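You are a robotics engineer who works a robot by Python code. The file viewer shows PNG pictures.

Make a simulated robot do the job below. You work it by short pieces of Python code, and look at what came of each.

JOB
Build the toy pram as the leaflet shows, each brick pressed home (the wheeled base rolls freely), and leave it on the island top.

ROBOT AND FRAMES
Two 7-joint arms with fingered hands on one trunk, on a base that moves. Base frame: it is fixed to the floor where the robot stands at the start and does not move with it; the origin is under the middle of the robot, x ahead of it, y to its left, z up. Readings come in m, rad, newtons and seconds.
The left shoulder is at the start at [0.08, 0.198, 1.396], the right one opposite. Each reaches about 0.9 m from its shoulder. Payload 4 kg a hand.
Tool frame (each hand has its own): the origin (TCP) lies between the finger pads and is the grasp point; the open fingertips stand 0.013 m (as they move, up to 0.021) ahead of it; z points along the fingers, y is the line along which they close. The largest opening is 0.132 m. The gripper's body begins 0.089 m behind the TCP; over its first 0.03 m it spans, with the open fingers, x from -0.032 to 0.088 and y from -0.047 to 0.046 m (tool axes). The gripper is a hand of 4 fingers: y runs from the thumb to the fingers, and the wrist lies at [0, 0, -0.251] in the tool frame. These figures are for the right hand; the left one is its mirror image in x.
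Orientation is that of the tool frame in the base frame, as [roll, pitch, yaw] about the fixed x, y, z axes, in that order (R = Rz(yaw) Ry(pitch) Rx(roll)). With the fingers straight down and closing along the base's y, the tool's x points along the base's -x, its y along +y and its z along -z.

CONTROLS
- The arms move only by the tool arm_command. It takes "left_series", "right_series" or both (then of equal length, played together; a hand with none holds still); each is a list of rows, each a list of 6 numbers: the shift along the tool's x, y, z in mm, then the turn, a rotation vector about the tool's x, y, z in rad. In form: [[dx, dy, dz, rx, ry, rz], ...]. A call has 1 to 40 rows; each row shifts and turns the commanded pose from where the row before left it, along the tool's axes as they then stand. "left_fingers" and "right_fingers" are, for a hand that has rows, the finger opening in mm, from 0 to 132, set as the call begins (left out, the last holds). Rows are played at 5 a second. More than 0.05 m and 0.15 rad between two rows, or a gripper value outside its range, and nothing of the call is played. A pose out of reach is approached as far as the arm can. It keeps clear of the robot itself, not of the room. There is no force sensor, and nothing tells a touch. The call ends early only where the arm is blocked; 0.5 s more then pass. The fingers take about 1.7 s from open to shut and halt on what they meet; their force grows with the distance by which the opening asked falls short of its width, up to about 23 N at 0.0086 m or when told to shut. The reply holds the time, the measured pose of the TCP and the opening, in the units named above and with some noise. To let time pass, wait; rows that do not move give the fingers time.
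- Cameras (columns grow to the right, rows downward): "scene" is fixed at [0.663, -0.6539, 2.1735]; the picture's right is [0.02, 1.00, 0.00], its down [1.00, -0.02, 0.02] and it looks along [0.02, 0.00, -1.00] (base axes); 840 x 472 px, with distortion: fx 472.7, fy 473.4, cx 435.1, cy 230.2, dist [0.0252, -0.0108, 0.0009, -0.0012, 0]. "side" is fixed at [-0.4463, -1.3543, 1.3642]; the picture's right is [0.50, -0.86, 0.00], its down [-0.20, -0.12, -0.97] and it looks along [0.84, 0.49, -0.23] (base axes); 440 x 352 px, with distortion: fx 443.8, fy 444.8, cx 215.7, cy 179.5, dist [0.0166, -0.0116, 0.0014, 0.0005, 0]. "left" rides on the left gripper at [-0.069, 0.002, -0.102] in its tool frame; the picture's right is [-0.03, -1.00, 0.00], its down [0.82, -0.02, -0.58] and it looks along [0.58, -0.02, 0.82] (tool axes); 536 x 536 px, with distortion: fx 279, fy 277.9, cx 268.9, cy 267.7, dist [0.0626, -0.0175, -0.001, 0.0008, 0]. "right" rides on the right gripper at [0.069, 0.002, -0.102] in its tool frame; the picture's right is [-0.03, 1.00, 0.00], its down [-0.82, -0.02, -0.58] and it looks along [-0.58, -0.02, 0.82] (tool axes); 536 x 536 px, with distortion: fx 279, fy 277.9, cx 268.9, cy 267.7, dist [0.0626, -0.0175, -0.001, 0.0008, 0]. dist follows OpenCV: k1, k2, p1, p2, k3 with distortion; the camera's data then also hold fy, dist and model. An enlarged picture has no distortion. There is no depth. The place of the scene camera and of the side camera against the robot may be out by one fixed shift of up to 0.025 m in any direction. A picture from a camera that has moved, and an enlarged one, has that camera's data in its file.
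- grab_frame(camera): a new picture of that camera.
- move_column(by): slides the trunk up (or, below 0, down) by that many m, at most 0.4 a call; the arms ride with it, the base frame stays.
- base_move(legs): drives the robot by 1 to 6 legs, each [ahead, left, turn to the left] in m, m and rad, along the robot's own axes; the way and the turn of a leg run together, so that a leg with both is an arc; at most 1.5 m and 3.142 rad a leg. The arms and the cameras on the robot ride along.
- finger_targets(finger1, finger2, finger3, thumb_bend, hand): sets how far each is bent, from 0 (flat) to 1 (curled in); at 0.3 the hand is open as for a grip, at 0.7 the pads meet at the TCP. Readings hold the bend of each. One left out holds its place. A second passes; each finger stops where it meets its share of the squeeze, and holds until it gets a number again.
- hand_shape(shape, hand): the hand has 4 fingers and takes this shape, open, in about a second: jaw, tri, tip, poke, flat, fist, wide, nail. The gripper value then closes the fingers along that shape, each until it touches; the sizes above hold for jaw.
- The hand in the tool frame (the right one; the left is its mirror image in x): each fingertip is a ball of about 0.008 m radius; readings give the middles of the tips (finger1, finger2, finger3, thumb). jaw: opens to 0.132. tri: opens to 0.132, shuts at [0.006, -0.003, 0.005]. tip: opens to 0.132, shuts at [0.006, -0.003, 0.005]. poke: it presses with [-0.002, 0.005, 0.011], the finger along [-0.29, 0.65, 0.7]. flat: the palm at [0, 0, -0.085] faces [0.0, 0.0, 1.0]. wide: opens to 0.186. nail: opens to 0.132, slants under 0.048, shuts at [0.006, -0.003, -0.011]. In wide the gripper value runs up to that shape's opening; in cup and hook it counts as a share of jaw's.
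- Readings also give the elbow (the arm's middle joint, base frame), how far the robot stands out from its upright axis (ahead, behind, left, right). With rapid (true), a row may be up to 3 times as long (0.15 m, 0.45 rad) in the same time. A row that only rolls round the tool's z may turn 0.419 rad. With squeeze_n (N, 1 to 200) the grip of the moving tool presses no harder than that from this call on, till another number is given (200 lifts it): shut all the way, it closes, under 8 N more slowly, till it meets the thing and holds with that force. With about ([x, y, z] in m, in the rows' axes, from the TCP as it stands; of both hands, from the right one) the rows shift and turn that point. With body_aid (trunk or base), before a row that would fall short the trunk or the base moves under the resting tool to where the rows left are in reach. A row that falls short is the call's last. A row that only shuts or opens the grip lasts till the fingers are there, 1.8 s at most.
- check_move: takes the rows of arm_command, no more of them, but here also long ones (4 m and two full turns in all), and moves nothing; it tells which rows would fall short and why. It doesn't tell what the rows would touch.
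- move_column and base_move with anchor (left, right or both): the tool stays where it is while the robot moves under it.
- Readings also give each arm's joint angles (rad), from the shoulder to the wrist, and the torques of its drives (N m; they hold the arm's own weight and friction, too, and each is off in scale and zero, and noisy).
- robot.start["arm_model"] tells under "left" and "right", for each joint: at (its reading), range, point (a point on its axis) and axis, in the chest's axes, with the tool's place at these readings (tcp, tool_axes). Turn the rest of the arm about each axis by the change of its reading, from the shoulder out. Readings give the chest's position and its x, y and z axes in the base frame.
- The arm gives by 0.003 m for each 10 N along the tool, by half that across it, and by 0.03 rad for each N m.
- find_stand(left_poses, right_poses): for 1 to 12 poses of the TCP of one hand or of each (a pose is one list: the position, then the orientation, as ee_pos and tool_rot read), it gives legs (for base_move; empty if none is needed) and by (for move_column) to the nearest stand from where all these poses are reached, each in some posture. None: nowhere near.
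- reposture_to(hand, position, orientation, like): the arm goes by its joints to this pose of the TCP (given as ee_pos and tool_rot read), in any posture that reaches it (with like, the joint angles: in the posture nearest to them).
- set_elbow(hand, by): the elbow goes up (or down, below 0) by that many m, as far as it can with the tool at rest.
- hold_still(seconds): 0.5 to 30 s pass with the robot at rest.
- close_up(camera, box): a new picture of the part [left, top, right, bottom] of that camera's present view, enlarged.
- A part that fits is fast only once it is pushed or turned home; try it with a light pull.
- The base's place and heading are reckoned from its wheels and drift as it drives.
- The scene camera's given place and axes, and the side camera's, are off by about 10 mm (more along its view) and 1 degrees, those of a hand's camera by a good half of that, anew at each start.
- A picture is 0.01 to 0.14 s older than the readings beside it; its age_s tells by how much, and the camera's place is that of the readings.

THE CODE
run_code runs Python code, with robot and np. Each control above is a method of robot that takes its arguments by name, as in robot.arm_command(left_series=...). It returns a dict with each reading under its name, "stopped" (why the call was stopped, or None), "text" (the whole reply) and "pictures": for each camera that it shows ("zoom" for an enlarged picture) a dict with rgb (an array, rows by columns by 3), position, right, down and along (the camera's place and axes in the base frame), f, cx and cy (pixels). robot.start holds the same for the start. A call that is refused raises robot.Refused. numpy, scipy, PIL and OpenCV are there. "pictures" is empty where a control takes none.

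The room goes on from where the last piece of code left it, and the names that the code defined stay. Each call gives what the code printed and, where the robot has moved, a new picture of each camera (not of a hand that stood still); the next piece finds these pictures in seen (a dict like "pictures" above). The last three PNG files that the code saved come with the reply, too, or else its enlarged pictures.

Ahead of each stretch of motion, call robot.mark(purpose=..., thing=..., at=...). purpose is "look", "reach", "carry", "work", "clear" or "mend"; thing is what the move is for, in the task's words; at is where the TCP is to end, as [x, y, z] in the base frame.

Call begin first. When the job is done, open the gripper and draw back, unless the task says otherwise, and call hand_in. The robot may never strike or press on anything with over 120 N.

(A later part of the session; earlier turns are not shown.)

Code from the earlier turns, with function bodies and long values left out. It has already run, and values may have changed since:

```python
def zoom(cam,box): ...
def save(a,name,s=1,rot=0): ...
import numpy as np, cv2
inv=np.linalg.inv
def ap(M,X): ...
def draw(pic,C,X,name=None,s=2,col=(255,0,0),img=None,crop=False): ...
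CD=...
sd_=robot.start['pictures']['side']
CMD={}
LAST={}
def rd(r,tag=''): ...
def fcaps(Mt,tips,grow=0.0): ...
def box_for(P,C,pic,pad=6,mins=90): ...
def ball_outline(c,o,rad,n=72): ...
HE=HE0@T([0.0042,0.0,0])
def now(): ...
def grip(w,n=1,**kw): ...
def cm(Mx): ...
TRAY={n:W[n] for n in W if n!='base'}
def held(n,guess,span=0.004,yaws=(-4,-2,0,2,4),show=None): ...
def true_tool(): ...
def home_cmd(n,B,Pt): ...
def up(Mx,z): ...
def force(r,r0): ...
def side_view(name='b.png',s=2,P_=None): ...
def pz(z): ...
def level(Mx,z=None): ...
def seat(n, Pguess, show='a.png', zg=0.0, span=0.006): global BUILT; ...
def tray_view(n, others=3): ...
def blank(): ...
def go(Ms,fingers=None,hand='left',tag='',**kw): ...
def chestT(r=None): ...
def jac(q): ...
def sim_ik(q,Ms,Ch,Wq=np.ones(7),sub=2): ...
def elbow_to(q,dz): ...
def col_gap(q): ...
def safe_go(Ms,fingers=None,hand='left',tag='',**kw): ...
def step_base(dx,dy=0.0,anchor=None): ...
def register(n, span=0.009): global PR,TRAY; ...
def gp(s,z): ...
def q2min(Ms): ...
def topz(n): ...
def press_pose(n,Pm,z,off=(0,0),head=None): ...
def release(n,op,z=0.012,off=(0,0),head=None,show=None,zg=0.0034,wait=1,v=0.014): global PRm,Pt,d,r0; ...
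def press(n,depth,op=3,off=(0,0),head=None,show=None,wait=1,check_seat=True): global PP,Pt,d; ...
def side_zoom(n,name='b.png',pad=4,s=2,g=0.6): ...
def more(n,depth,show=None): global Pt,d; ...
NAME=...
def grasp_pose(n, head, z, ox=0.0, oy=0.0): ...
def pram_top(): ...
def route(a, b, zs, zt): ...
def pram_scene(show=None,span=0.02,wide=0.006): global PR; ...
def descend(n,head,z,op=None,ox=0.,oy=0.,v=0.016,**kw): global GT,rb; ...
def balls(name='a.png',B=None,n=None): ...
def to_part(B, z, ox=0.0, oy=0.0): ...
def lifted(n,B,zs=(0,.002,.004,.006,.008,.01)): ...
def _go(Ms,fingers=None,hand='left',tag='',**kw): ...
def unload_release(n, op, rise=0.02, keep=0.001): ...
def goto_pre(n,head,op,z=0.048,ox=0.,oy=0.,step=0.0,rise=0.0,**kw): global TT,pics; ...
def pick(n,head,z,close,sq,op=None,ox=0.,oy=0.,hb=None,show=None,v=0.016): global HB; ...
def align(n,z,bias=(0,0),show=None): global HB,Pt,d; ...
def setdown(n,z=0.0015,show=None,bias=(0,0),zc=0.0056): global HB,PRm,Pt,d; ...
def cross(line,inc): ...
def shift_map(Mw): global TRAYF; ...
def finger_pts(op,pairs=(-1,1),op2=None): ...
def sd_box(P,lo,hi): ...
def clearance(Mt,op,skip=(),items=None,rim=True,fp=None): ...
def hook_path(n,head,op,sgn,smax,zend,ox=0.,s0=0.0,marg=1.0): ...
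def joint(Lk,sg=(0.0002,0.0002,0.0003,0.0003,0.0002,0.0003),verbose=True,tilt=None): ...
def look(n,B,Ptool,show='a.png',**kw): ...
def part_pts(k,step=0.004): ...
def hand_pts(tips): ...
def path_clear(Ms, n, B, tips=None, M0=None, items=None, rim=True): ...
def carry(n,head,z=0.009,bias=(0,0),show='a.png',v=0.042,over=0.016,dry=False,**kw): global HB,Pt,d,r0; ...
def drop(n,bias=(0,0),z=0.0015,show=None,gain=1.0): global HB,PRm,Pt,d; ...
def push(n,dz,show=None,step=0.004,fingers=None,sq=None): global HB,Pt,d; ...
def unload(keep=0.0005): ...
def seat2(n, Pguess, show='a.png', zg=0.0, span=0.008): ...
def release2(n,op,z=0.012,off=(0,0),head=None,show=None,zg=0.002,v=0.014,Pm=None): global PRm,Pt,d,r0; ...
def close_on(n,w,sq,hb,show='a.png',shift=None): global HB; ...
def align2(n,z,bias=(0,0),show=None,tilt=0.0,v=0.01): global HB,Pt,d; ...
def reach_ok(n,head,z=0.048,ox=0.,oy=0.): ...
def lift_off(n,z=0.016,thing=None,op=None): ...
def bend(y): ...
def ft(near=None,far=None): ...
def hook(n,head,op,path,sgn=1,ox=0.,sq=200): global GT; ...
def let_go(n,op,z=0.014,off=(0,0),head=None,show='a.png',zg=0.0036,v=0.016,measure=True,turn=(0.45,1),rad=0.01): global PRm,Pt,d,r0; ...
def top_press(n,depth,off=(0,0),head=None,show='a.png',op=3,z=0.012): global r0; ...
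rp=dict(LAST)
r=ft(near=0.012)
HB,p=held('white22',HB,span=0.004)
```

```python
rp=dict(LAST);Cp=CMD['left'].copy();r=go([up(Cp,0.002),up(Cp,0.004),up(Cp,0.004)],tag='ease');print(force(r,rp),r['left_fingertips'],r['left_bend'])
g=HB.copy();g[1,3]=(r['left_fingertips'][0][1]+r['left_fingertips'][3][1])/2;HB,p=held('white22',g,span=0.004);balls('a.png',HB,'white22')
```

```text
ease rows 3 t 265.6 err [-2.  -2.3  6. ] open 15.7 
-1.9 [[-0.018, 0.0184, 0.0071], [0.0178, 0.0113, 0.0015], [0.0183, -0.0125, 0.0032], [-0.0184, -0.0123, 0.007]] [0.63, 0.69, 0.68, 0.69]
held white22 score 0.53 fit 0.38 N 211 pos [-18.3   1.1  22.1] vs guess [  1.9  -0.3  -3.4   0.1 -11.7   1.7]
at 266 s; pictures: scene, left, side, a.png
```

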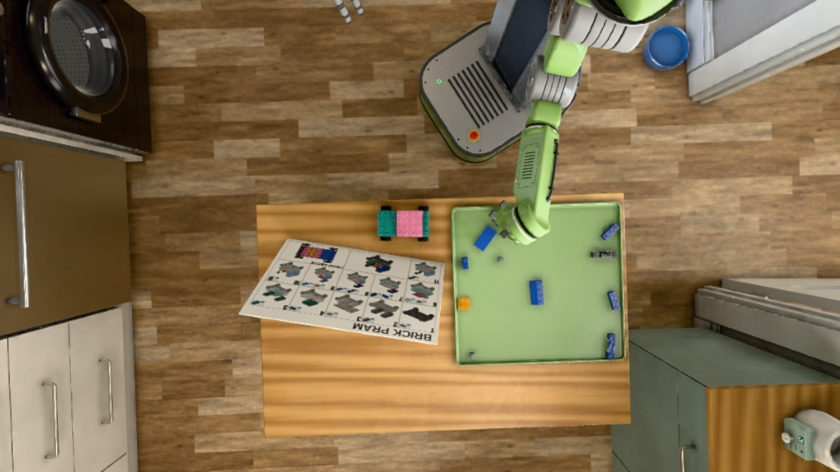

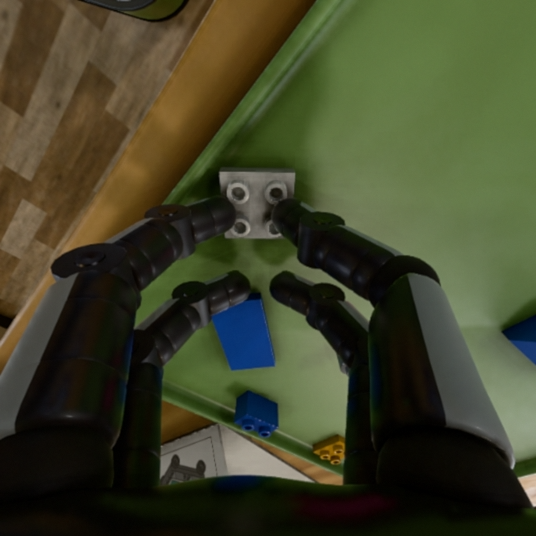

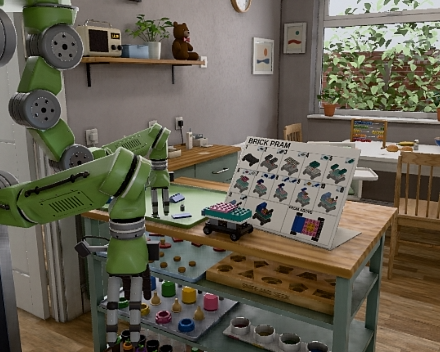

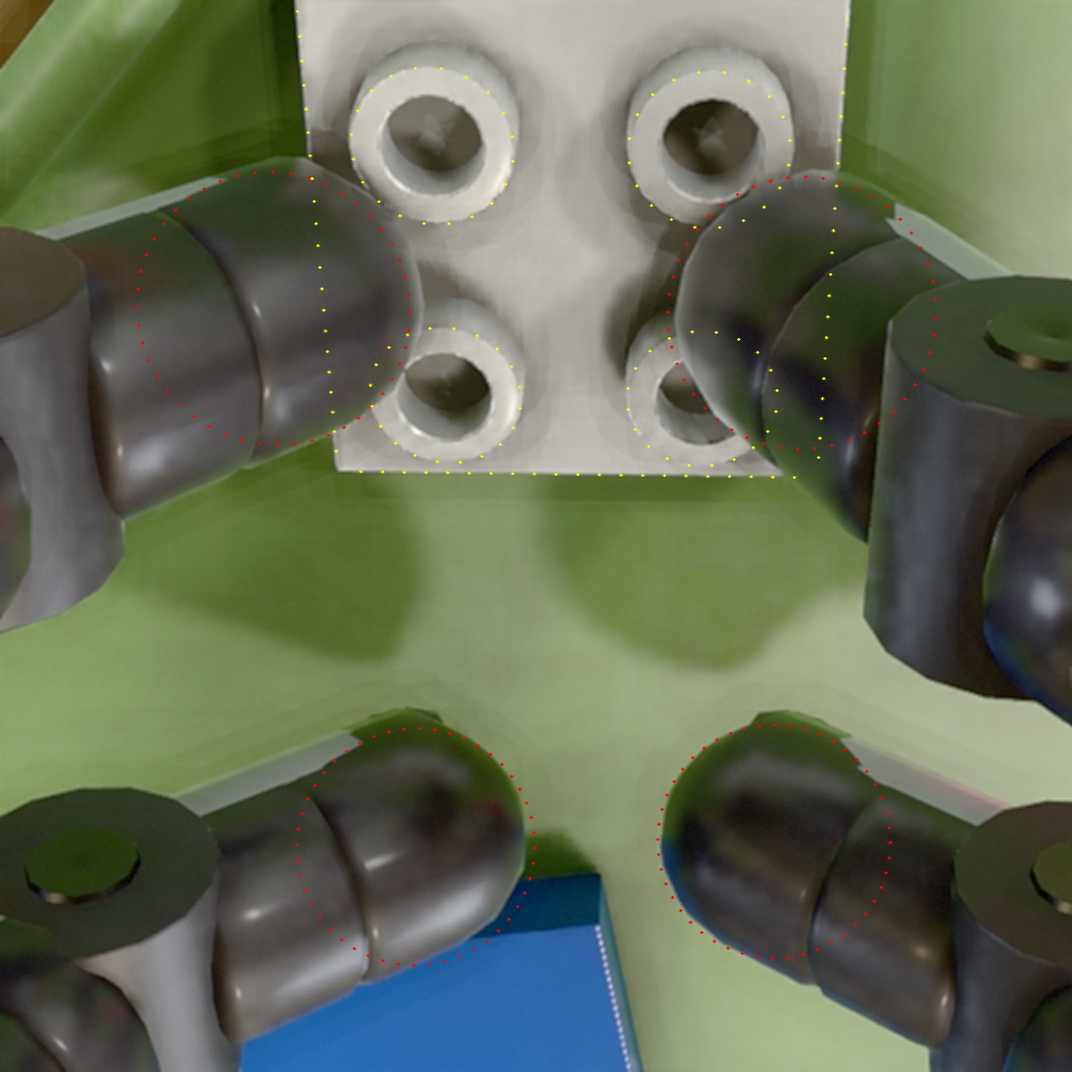

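```python
robot.mark(purpose='carry',thing=NAME['white22'],at=[float(v) for v in up(CMD['left'],0.013)[:3,3]])
rp=dict(LAST);Cp=CMD['left'].copy();r=go([up(Cp,0.004),up(Cp,0.008),up(Cp,0.013)],tag='lift');print(force(r,rp),r['left_fingertips'],r['left_bend'])
B=lifted('white22',HB,zs=(-.002,0,.002,.004,.006,.008,.01));B,p=held('white22',B,span=0.003);balls('a.png',B,'white22')
```

```text
lift rows 3 t 266.6 err [-2.9 -1.5  2.4] open 17.2 
-8.5 [[-0.0188, 0.017, 0.0089], [0.0178, 0.0113, 0.0015], [0.0183, -0.0125, 0.0032], [-0.0173, -0.0138, 0.0073]] [0.62, 0.69, 0.68, 0.69]
sunk? [(-0.002, 0.32), (0, 0.42), (0.002, 0.49), (0.004, 0.49), (0.006, 0.58), (0.008, 0.64), (0.01, 0.66)]
held white22 score 0.60 fit 0.37 N 218 pos [-17.    1.4  31.6] vs guess [-0.1  0.3  0.5  0.4  4.3 -0. ]
at 267 s; pictures: scene, left, side, a.png
```

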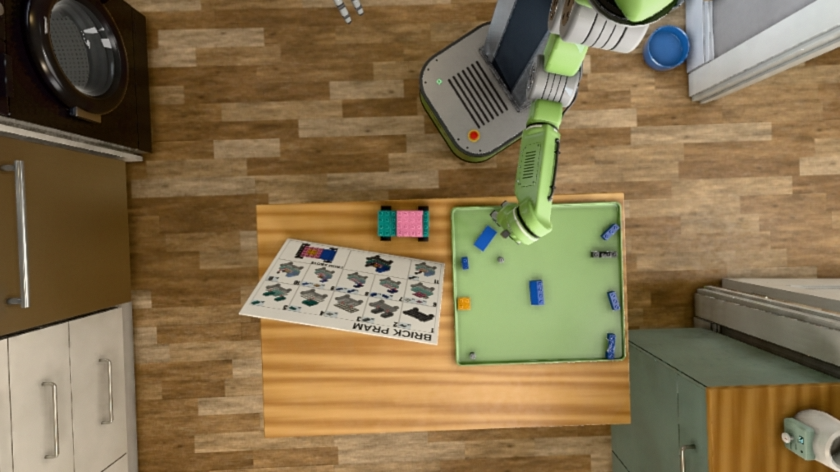

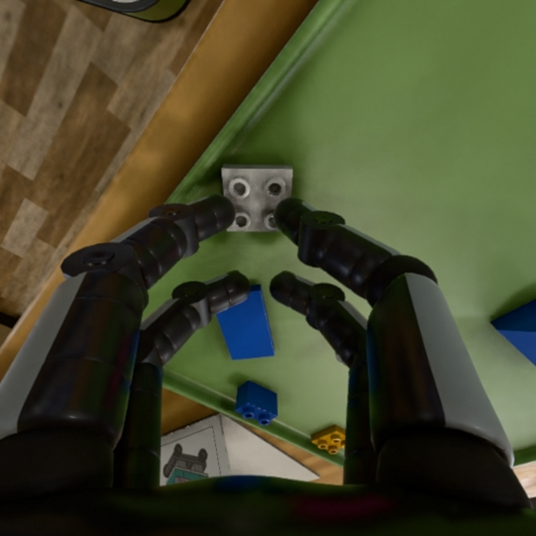

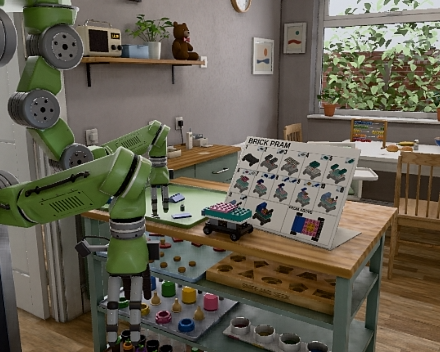

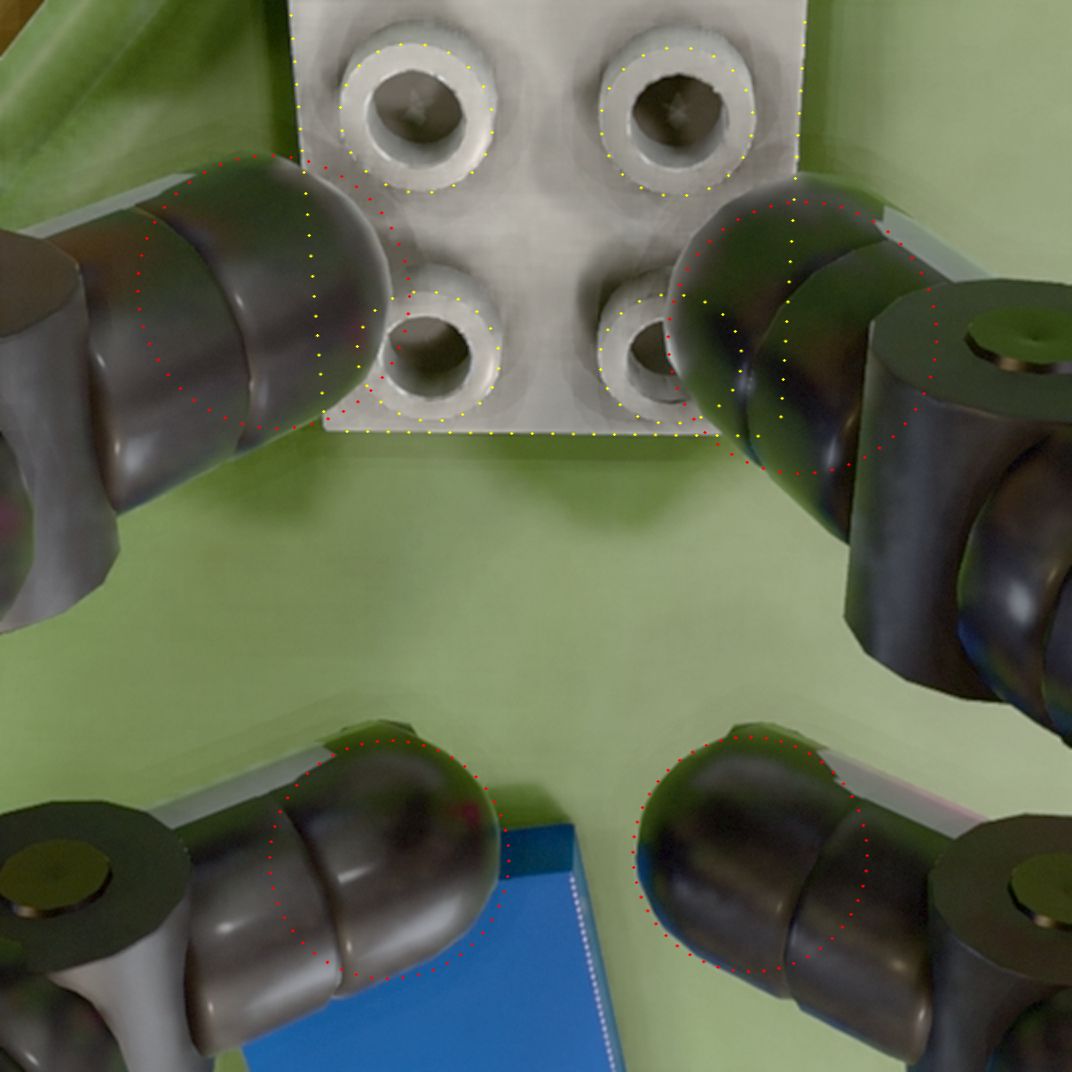

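```python
robot.mark(purpose='mend',thing=NAME['white22'],at=[float(v) for v in up(CMD['left'],0.018)[:3,3]])
Cp=CMD['left'].copy();r=go([up(Cp,0.009),up(Cp,0.018)],tag='rise')
r=robot.hand_shape(shape='nail',hand='left');rd(r,'shape');print(r['stopped'],r['left_fingertips'],r['left_opening'],r['left_bend'])
r=grip(42);print(r['left_fingertips'],r['left_opening'],r['left_bend'])
TRAY['white22']=TRAY['white22']
f=robot.grab_frame(camera='left')['pictures']['left'];save(f['rgb'],'a.png',1.6)
a=zoom('side',box_for(ap(true_tool(),np.array([[0,0,0.03],[0,0,-0.12],[0,0.06,0],[0,-0.06,0]])),CD,sd_,pad=2));save((255*(a['rgb']/255.)**0.6).astype(np.uint8),'b.png',2.5)
```

```text
rise rows 2 t 267.4 err [-3.  -1.6  1.7] open 16.6 
None [[-0.0175, 0.072, 0.0061], [0.0175, 0.0724, 0.0061], [0.0175, -0.0714, 0.0059], [-0.0178, -0.0706, 0.006]] 0.1206 [0.31, 0.31, 0.31, 0.34]
grip 42 rows 1 t 271.2 err [-2.6 -1.9  1.6] open 39.8 
[[-0.0177, 0.0285, -0.0115], [0.0183, 0.0281, -0.0115], [0.0181, -0.028, -0.0111], [-0.018, -0.0297, -0.0109]] 0.0398 [0.62, 0.62, 0.62, 0.45]
at 271 s; pictures: scene, left, side, a.png, b.png
```

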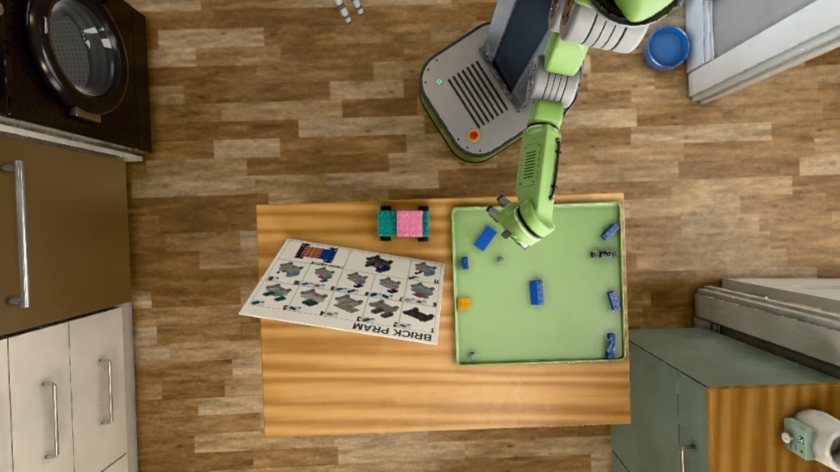

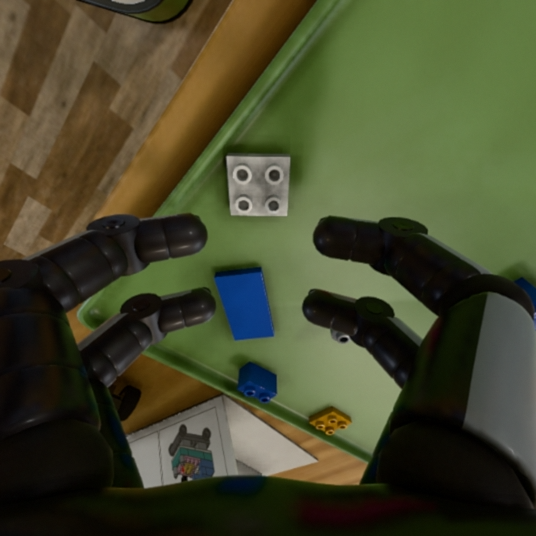

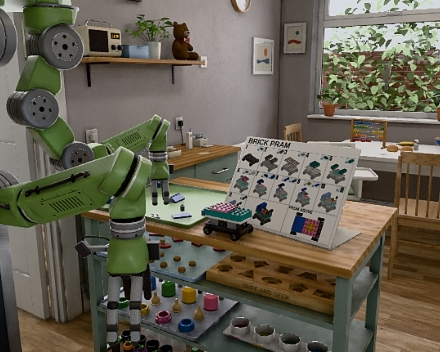

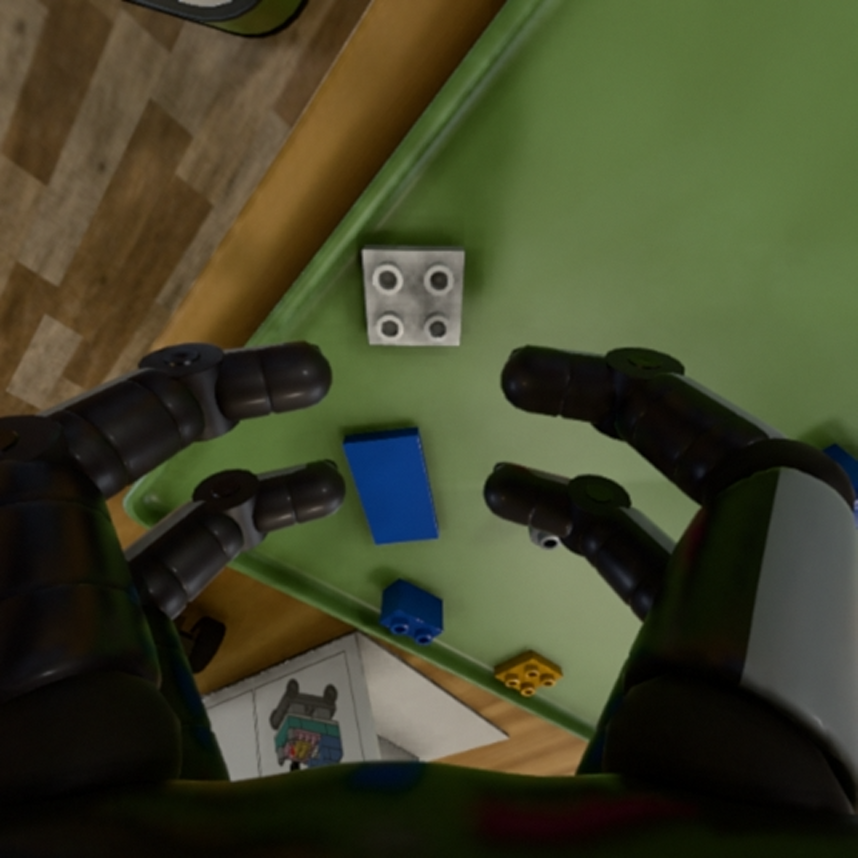

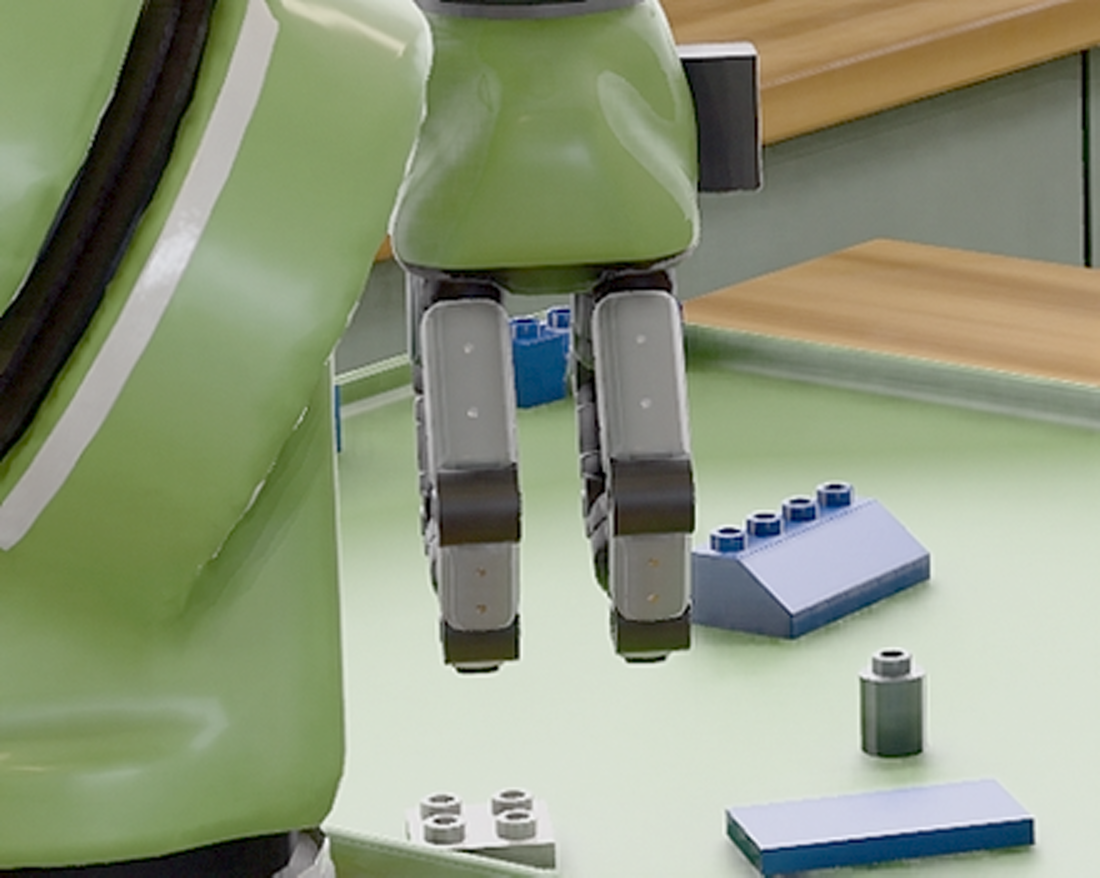

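```python
f=robot.grab_frame(camera='left')['pictures']['left']
p=zoom('left',[60,190,230,360]);p2=dict(p);p2['rgb']=(255*(p['rgb']/255.)**0.5).astype(np.uint8)
def nail_pts(tips,s=75,full=False):
    S=[];s=np.radians(s)
    for t in np.array(tips):
        sy=np.sign(t[1]);c=np.array(t);u=np.array([0,sy*np.sin(s),-np.cos(s)]);b=np.array([0,sy*np.cos(s),np.sin(s)])
        S+=[(c+u*x,0.008) for x in(0,.005,.01,.015)]+[(c+u*0.025,0.0105),(c+u*0.025+[0,sy*.008,-.010],0.009),(c+u*0.025+[0,sy*.014,-.022],0.009)]
        S+=[(c+b*0.0078-u*x+[dx,0,0],0.0008) for x in(0.0072,0.003,-0.001,-0.006,-0.012) for dx in(-.005,0,.005)]
    return np.array([s[0] for s in S]),np.array([s[1] for s in S]),None
tips=np.array(LAST['left_fingertips']);img=None
for s_,col in((65,(255,0,0)),(75,(255,255,0)),(85,(0,255,255))):
    S,R,_=nail_pts(tips[:2],s_);X=np.vstack([S[R<0.001],S[R==0.0105]+[-0.0095,0,0]]);img=draw(p2,HE,X,None,2,col,img)
X=np.vstack([ball_outline(t,HE[:3,3],0.0078,48)[0] for t in tips[:2]]);draw(p2,HE,X,'a.png',2,(255,255,255),img)
ps=zoom('scene',[460,175,560,255]);save((255*(ps['rgb']/255.)**0.7).astype(np.uint8),'b.png',1.3)
```

```text
at 271 s; pictures: a.png, b.png
```

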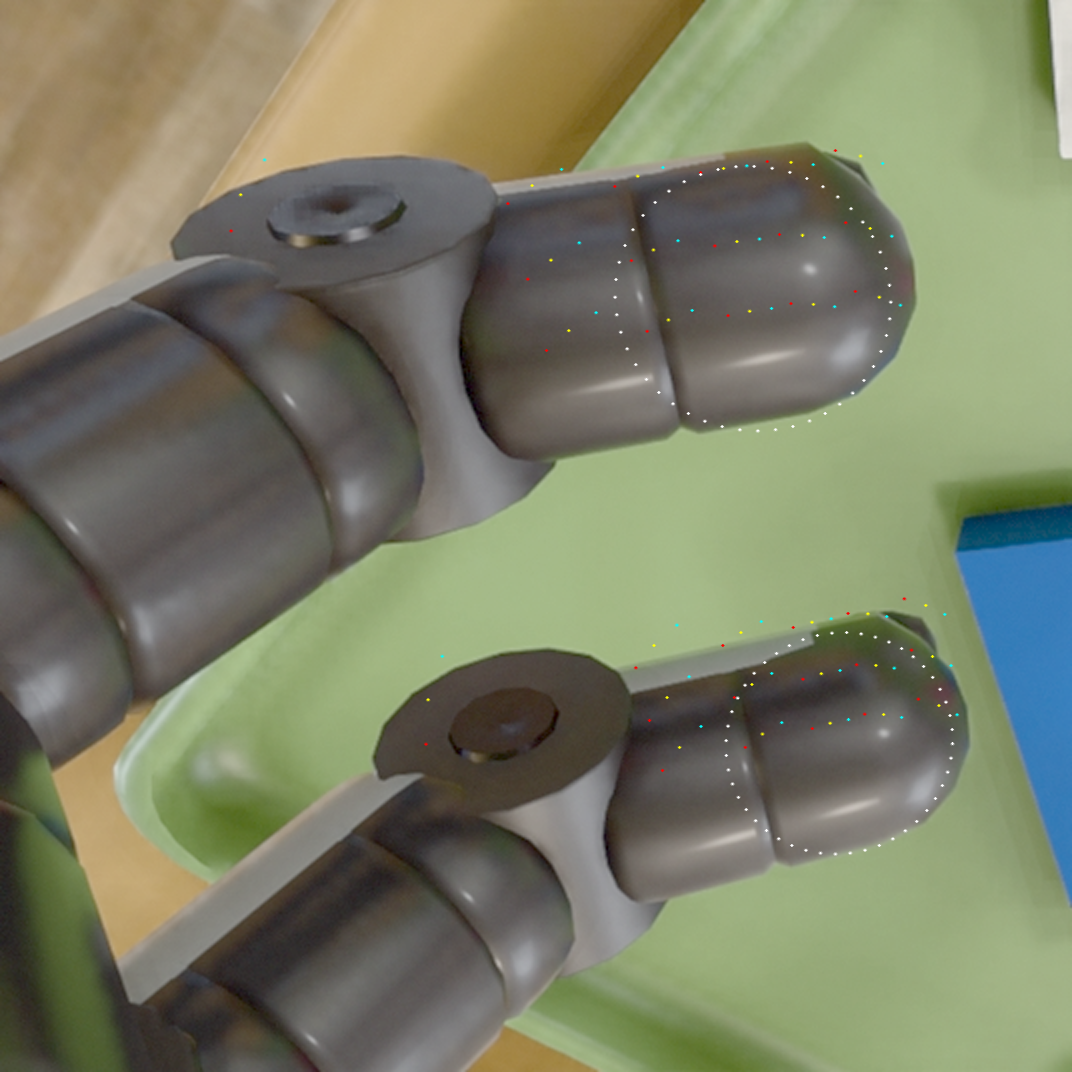

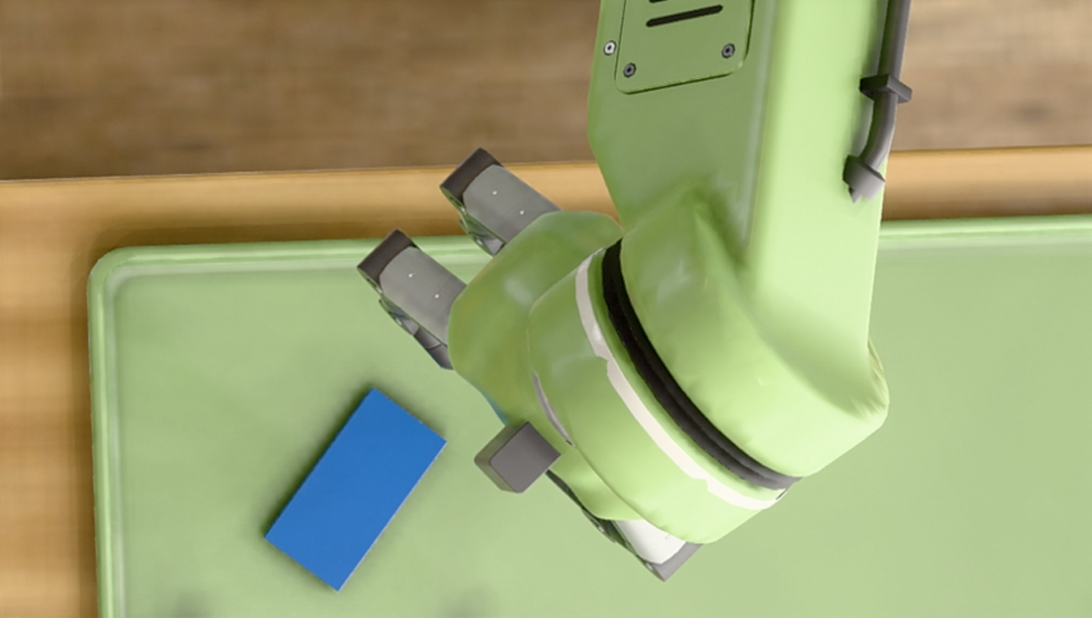

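```python
def nail_pts(tips,s=72):
    S=[];s=np.radians(s)
    for t in np.array(tips):
        sy=np.sign(t[1]);c=np.array(t);u=np.array([0,sy*np.sin(s),-np.cos(s)]);b=np.array([0,sy*np.cos(s),np.sin(s)])
        S+=[(c+u*x,0.008) for x in(0,.005,.01,.015)]+[(c+u*0.020+[dx,0,0],0.0098) for dx in(-.001,.001)]+[(c+u*0.020+[0,sy*.008,-.010],0.009),(c+u*0.020+[0,sy*.014,-.022],0.009)]
        S+=[(c+b*0.0078-u*x+[dx,0,0],0.0008) for x in(0.0072,0.003,-0.001,-0.006,-0.012) for dx in(-.005,0,.005)]
    return np.array([s[0] for s in S]),np.array([s[1] for s in S]),None
ntips=lambda y:[[-0.018,y,-0.0113],[0.018,y,-0.0113],[0.018,-y,-0.0113],[-0.018,-y,-0.0113]]
TT,pics=tray_view('white22')
for y in(0.019,0.021):
    for z in(0.0055,0.0065,0.0075,0.0085):
        print(y,z,[clearance(grasp_pose('white22',131,z,-0.018,oy),0,[],fp=nail_pts(ntips(y))) for oy in(0,0.002)])
```

```text
tray view ['white22', 'tile', 'blue2', 'yellow'] score 0.75 fit 0.81 true-cmd [-1.9 -1.1 -0.2] [5.1 0.1 2.7] part moved [0.  0.  6.6]
0.019 0.0055 [{'rim': 1.3, 'white22': 0.1}, {'rim': 1.8, 'white22': -0.0}]
0.019 0.0065 [{'rim': 2.3, 'white22': 1.1}, {'rim': 2.7, 'white22': -0.0}]
0.019 0.0075 [{'rim': 3.3, 'white22': 1.7}, {'rim': 3.6, 'white22': -0.0}]
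0.019 0.0085 [{'rim': 4.3, 'white22': 1.7}, {'rim': 4.5, 'white22': -0.0}]
0.021 0.0055 [{'rim': 1.3, 'white22': 0.3}, {'rim': 1.3, 'white22': 0.1}]
0.021 0.0065 [{'rim': 2.3, 'white22': 1.2}, {'rim': 2.3, 'white22': 1.1}]
0.021 0.0075 [{'rim': 2.8, 'white22': 2.1}, {'rim': 3.3, 'white22': 1.7}]
0.021 0.0085 [{'rim': 3.5, 'white22': 3.1}, {'rim': 4.3, 'white22': 1.7}]
at 271 s; pictures: n.png
```

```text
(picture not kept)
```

```python
robot.mark(purpose='reach',thing=NAME['white22'],at=[float(v) for v in cm(grasp_pose('white22',131,0.006,-0.018))[:3,3]])
rp=dict(LAST);r=descend('white22',131,0.0060,24,-0.018,0.0,v=0.014);print(force(r,rp),r['left_fingertips'])
HB,p=held('white22',inv(GT)@TRAY['white22'],span=0.003);balls('a.png',HB,'white22')
```

```text
down rows 6 t 272.7 err [-2.9 -2.9  1.1] open 23.0 
-1.1 [[-0.0186, 0.0202, -0.0105], [0.0178, 0.0198, -0.0114], [0.0172, -0.0196, -0.0107], [-0.0186, -0.0196, -0.011]]
held white22 score 0.64 fit 0.46 N 258 pos [-17.9  -0.4   6.1] vs guess [ 0.4 -0.1 -0.1 -2.  -7.3 -5.8]
at 273 s; pictures: scene, left, side, a.png
```

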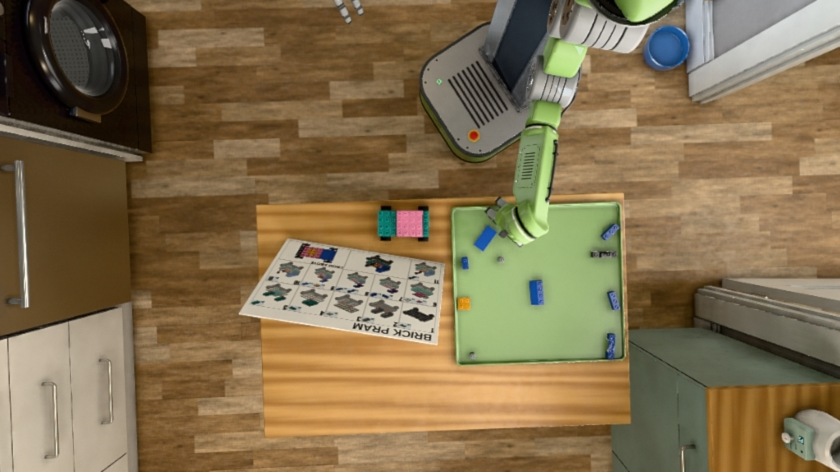

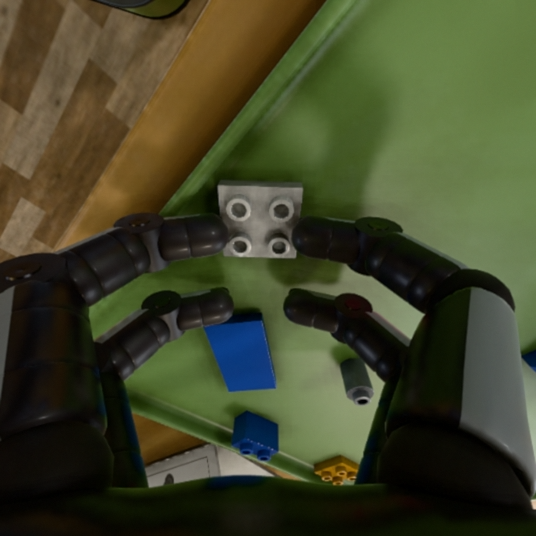

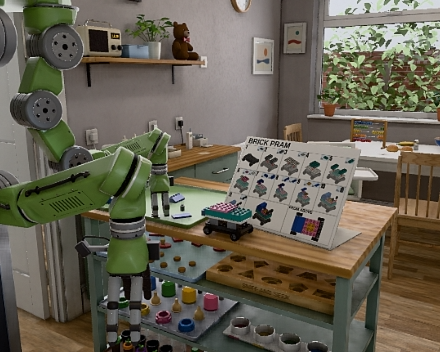

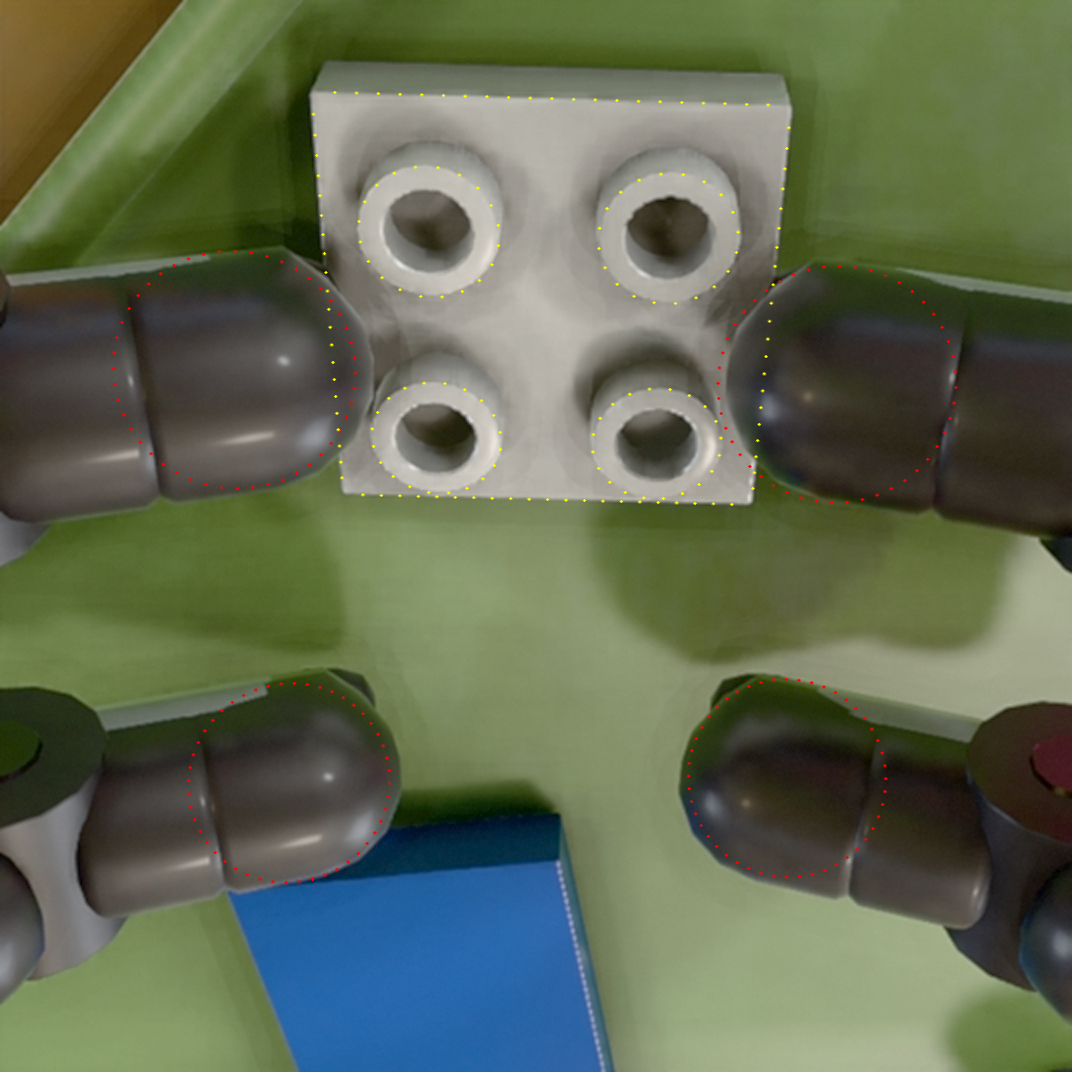

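```python
r=grip(0,squeeze_n=10);print(force(r,rp),r['left_fingertips'],r['left_opening'])
HB,p=held('white22',HB,span=0.003);balls('a.png',HB,'white22')
robot.mark(purpose='carry',thing=NAME['white22'],at=[float(v) for v in up(CMD['left'],0.012)[:3,3]])
Cp=CMD['left'].copy();r=go([up(Cp,0.005),up(Cp,0.012)],tag='lift');print(r['left_fingertips'])
B=lifted('white22',HB,zs=(-.002,0,.002,.004,.006,.008,.01,.012));B,p=held('white22',B,span=0.003);balls('b.png',B,'white22')
```

```text
grip 0 rows 1 t 273.8 err [-2.8 -2.9  1.2] open 10.7 
-0.4 [[-0.018, 0.0168, -0.0106], [0.018, 0.0061, -0.0102], [0.0177, -0.0061, -0.0097], [-0.018, -0.0178, -0.0103]] 0.0107
held white22 score 0.61 fit 0.52 N 228 pos [-17.6  -0.4   6.3] vs guess [-0.  -0.4 -0.2  0.4  2.8  4.8]
lift rows 2 t 274.9 err [-2.1 -1.8  2. ] open 6.4 
[[-0.018, 0.0168, -0.0106], [0.0184, 0.006, -0.0114], [0.0179, -0.0052, -0.0108], [-0.0171, -0.0159, -0.0096]]
sunk? [(-0.002, 0.54), (0, 0.61), (0.002, 0.49), (0.004, 0.44), (0.006, 0.38), (0.008, 0.36), (0.01, 0.27), (0.012, 0.15)]
held white22 score 0.64 fit 0.42 N 224 pos [-17.6   0.4   6.8] vs guess [ -0.6  -0.4  -0.5   4.6  18.9 -33.1]
at 275 s; pictures: scene, left, side, a.png, b.png
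```

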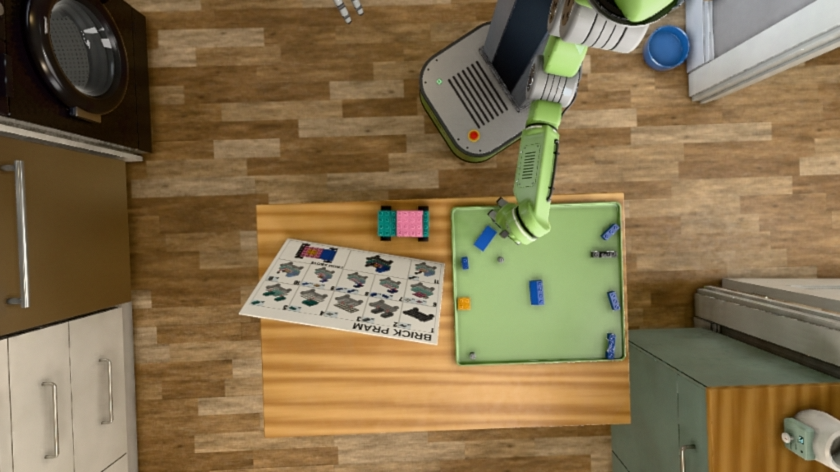

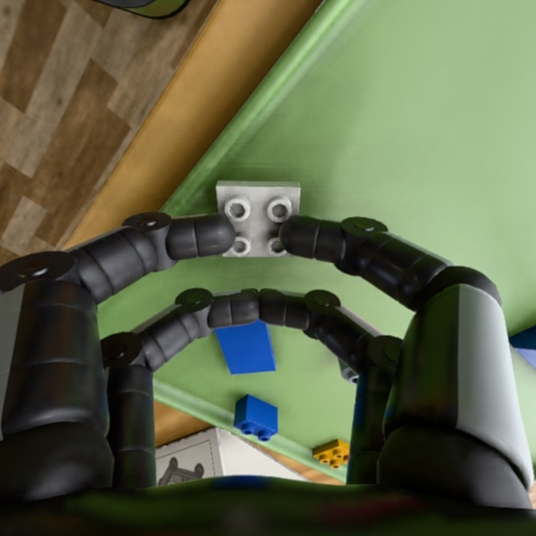

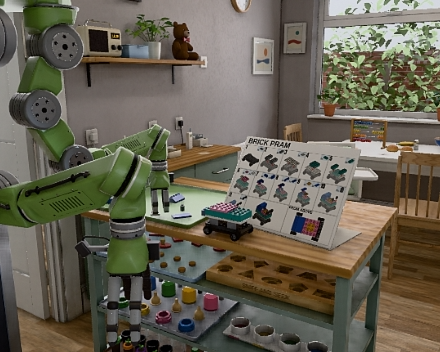

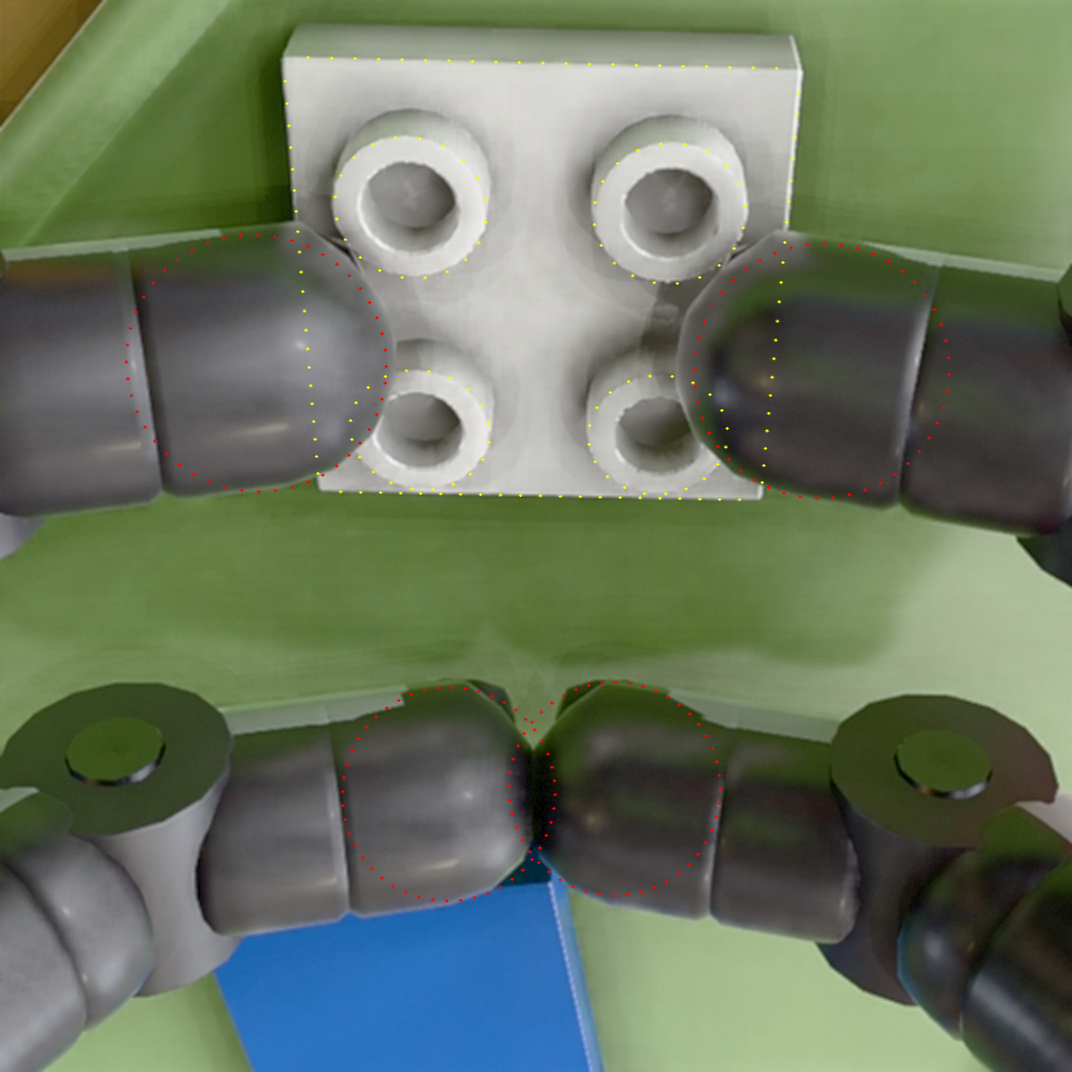

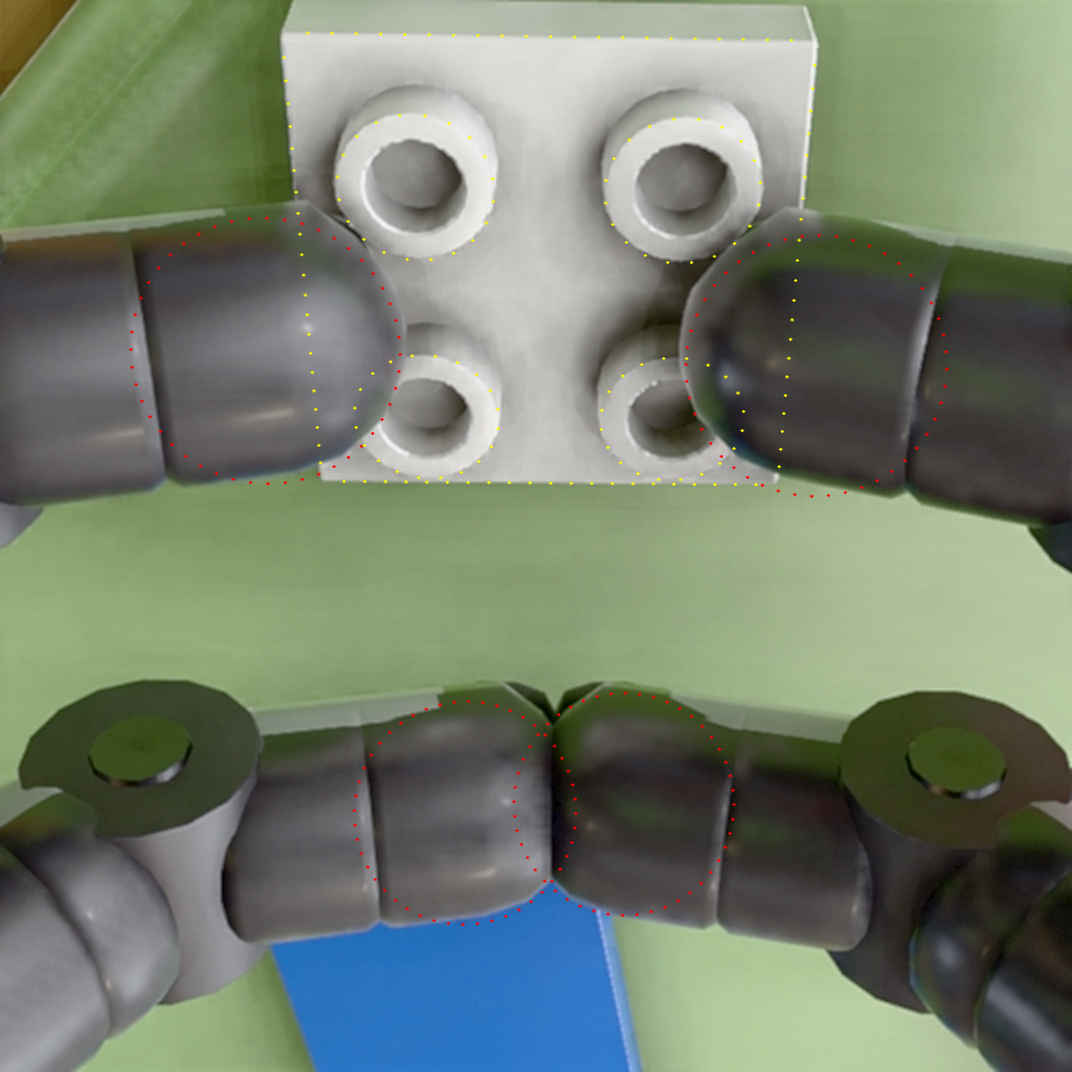

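```python
HB=B;_fc=fcaps;print(_fc(np.eye(4),LAST['left_fingertips'])[:4])
def fcaps(Mt,tips,grow=0.0):
    tips=np.array(tips)
    if tips[:,2].mean()>-0.006: return _fc(Mt,tips,grow)
    out=[];s=np.radians(72)
    for t in tips:
        sy=np.sign(t[1]);j1=t+0.020*np.array([0,sy*np.sin(s),-np.cos(s)]);j2=j1+[0,sy*0.018,-0.028];j3=np.array([t[0],sy*0.036,-0.095])
        for a,b,r_ in((t-[0,sy*0.001,0],j1,0.0098),(j1,j2,0.0125),(j2,j3,0.014)): out.append((ap(Mt,a),ap(Mt,b),r_+grow))
    return out
_hp=hand_pts
def hand_pts(tips): return nail_pts(tips) if np.array(tips)[:,2].mean()<-0.006 else _hp(tips)
HB,p=held('white22',HB,span=0.001,show='b.png')
r=carry('white22',87,z=0.0105,bias=(-0.004,0))
```

```text
[(array([-0.018 ,  0.0168, -0.0106]), np.float64(0.0088)), (array([-0.018 ,  0.0186, -0.0148]), np.float64(0.009340000000000001)), (array([-0.018 ,  0.0204, -0.019 ]), np.float64(0.00988)), (array([-0.018 ,  0.0222, -0.0232]), np.float64(0.01042))]
Traceback (most recent call last):
  File "code146", line 13, in <module>
    HB,p=held('white22',HB,span=0.001,show='b.png')
         ~~~~^^^^^^^^^^^^^^^^^^^^^^^^^^^^^^^^^^^^^^
  File "code29", line 16, in held
    s_,B=coarse_part(p,HE,KIND[n],guess,span,caps,yaws,zs=(-0.002,0,0.002))
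         ~~~~~~~~~~~^^^^^^^^^^^^^^^^^^^^^^^^^^^^^^^^^^^^^^^^^^^^^^^^^^^^^^^
  File "code25", line 3, in coarse_part
    X,Tn,K=vis_edges(pic,C,[(k,M_)],occ,caps,kinds=(0,1,2));Xl=ap(inv(M_),X);Tl=Tn@M_[:3,:3];best=None;Ci=inv(C)
           ~~~~~~~~~^^^^^^^^^^^^^^^^^^^^^^^^^^^^^^^^^^^^^^^
ValueError: too many values to unpack (expected 2)
at 275 s; pictures: 900_zoom.png
```

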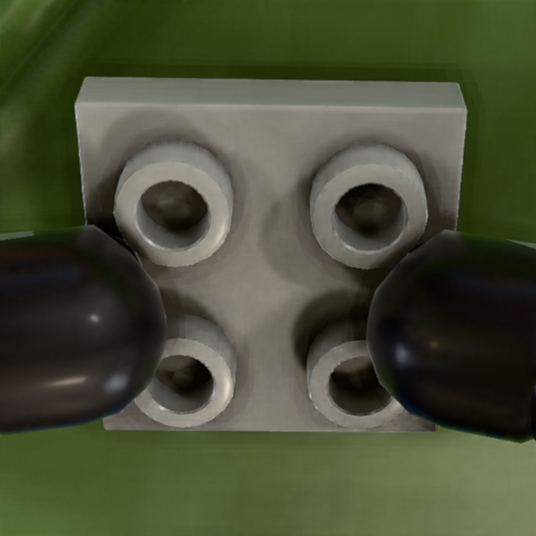

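```python
def fcaps(Mt,tips,grow=0.0):
    tips=np.array(tips)
    if tips[:,2].mean()>-0.006: return _fc(Mt,tips,grow)
    out=[];s=np.radians(72)
    for t in tips:
        sy=np.sign(t[1]);j1=t+0.020*np.array([0,sy*np.sin(s),-np.cos(s)]);j2=j1+[0,sy*0.018,-0.028];j3=np.array([t[0],sy*0.036,-0.095])
        for a,b,r_,k in((t-[0,sy*0.001,0],j1,0.0098,6),(j1,j2,0.0122,6),(j2,j3,0.014,7)): out+=[(ap(Mt,a+(b-a)*x),r_+grow) for x in np.linspace(0,1,k)]
    return out
HB,p=held('white22',HB,span=0.001,show='b.png')
r=carry('white22',87,z=0.0105,bias=(-0.004,0))
```

```text
held white22 score 0.52 fit 0.33 N 207 pos [-17.6   0.4   6.8] vs guess [ 0.  -0.  -0.  -2.4 -3.   1. ]
scene pram: score 0.65 fit 0.30/2427 [ 0.6688 -0.7475  0.9021] 85.8
rows 11 leaflet 0.07 q2 -0.41 heading 85.7
 gaps [(6, {'teal1': 3.0, 'pink': 3.3}), (7, {'teal1': 5.4, 'pink': -0.9}), (8, {'pink': 6.0}), (10, {'pink': 6.0})]
Traceback (most recent call last):
  File "code147", line 11, in <module>
    r=carry('white22',87,z=0.0105,bias=(-0.004,0))
  File "code99", line 36, in carry
    assert all(v>1.5 for i,w in pc for v in w.values() if i>0)
           ~~~^^^^^^^^^^^^^^^^^^^^^^^^^^^^^^^^^^^^^^^^^^^^^^^^
AssertionError
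at 275 s; pictures: b.png
```

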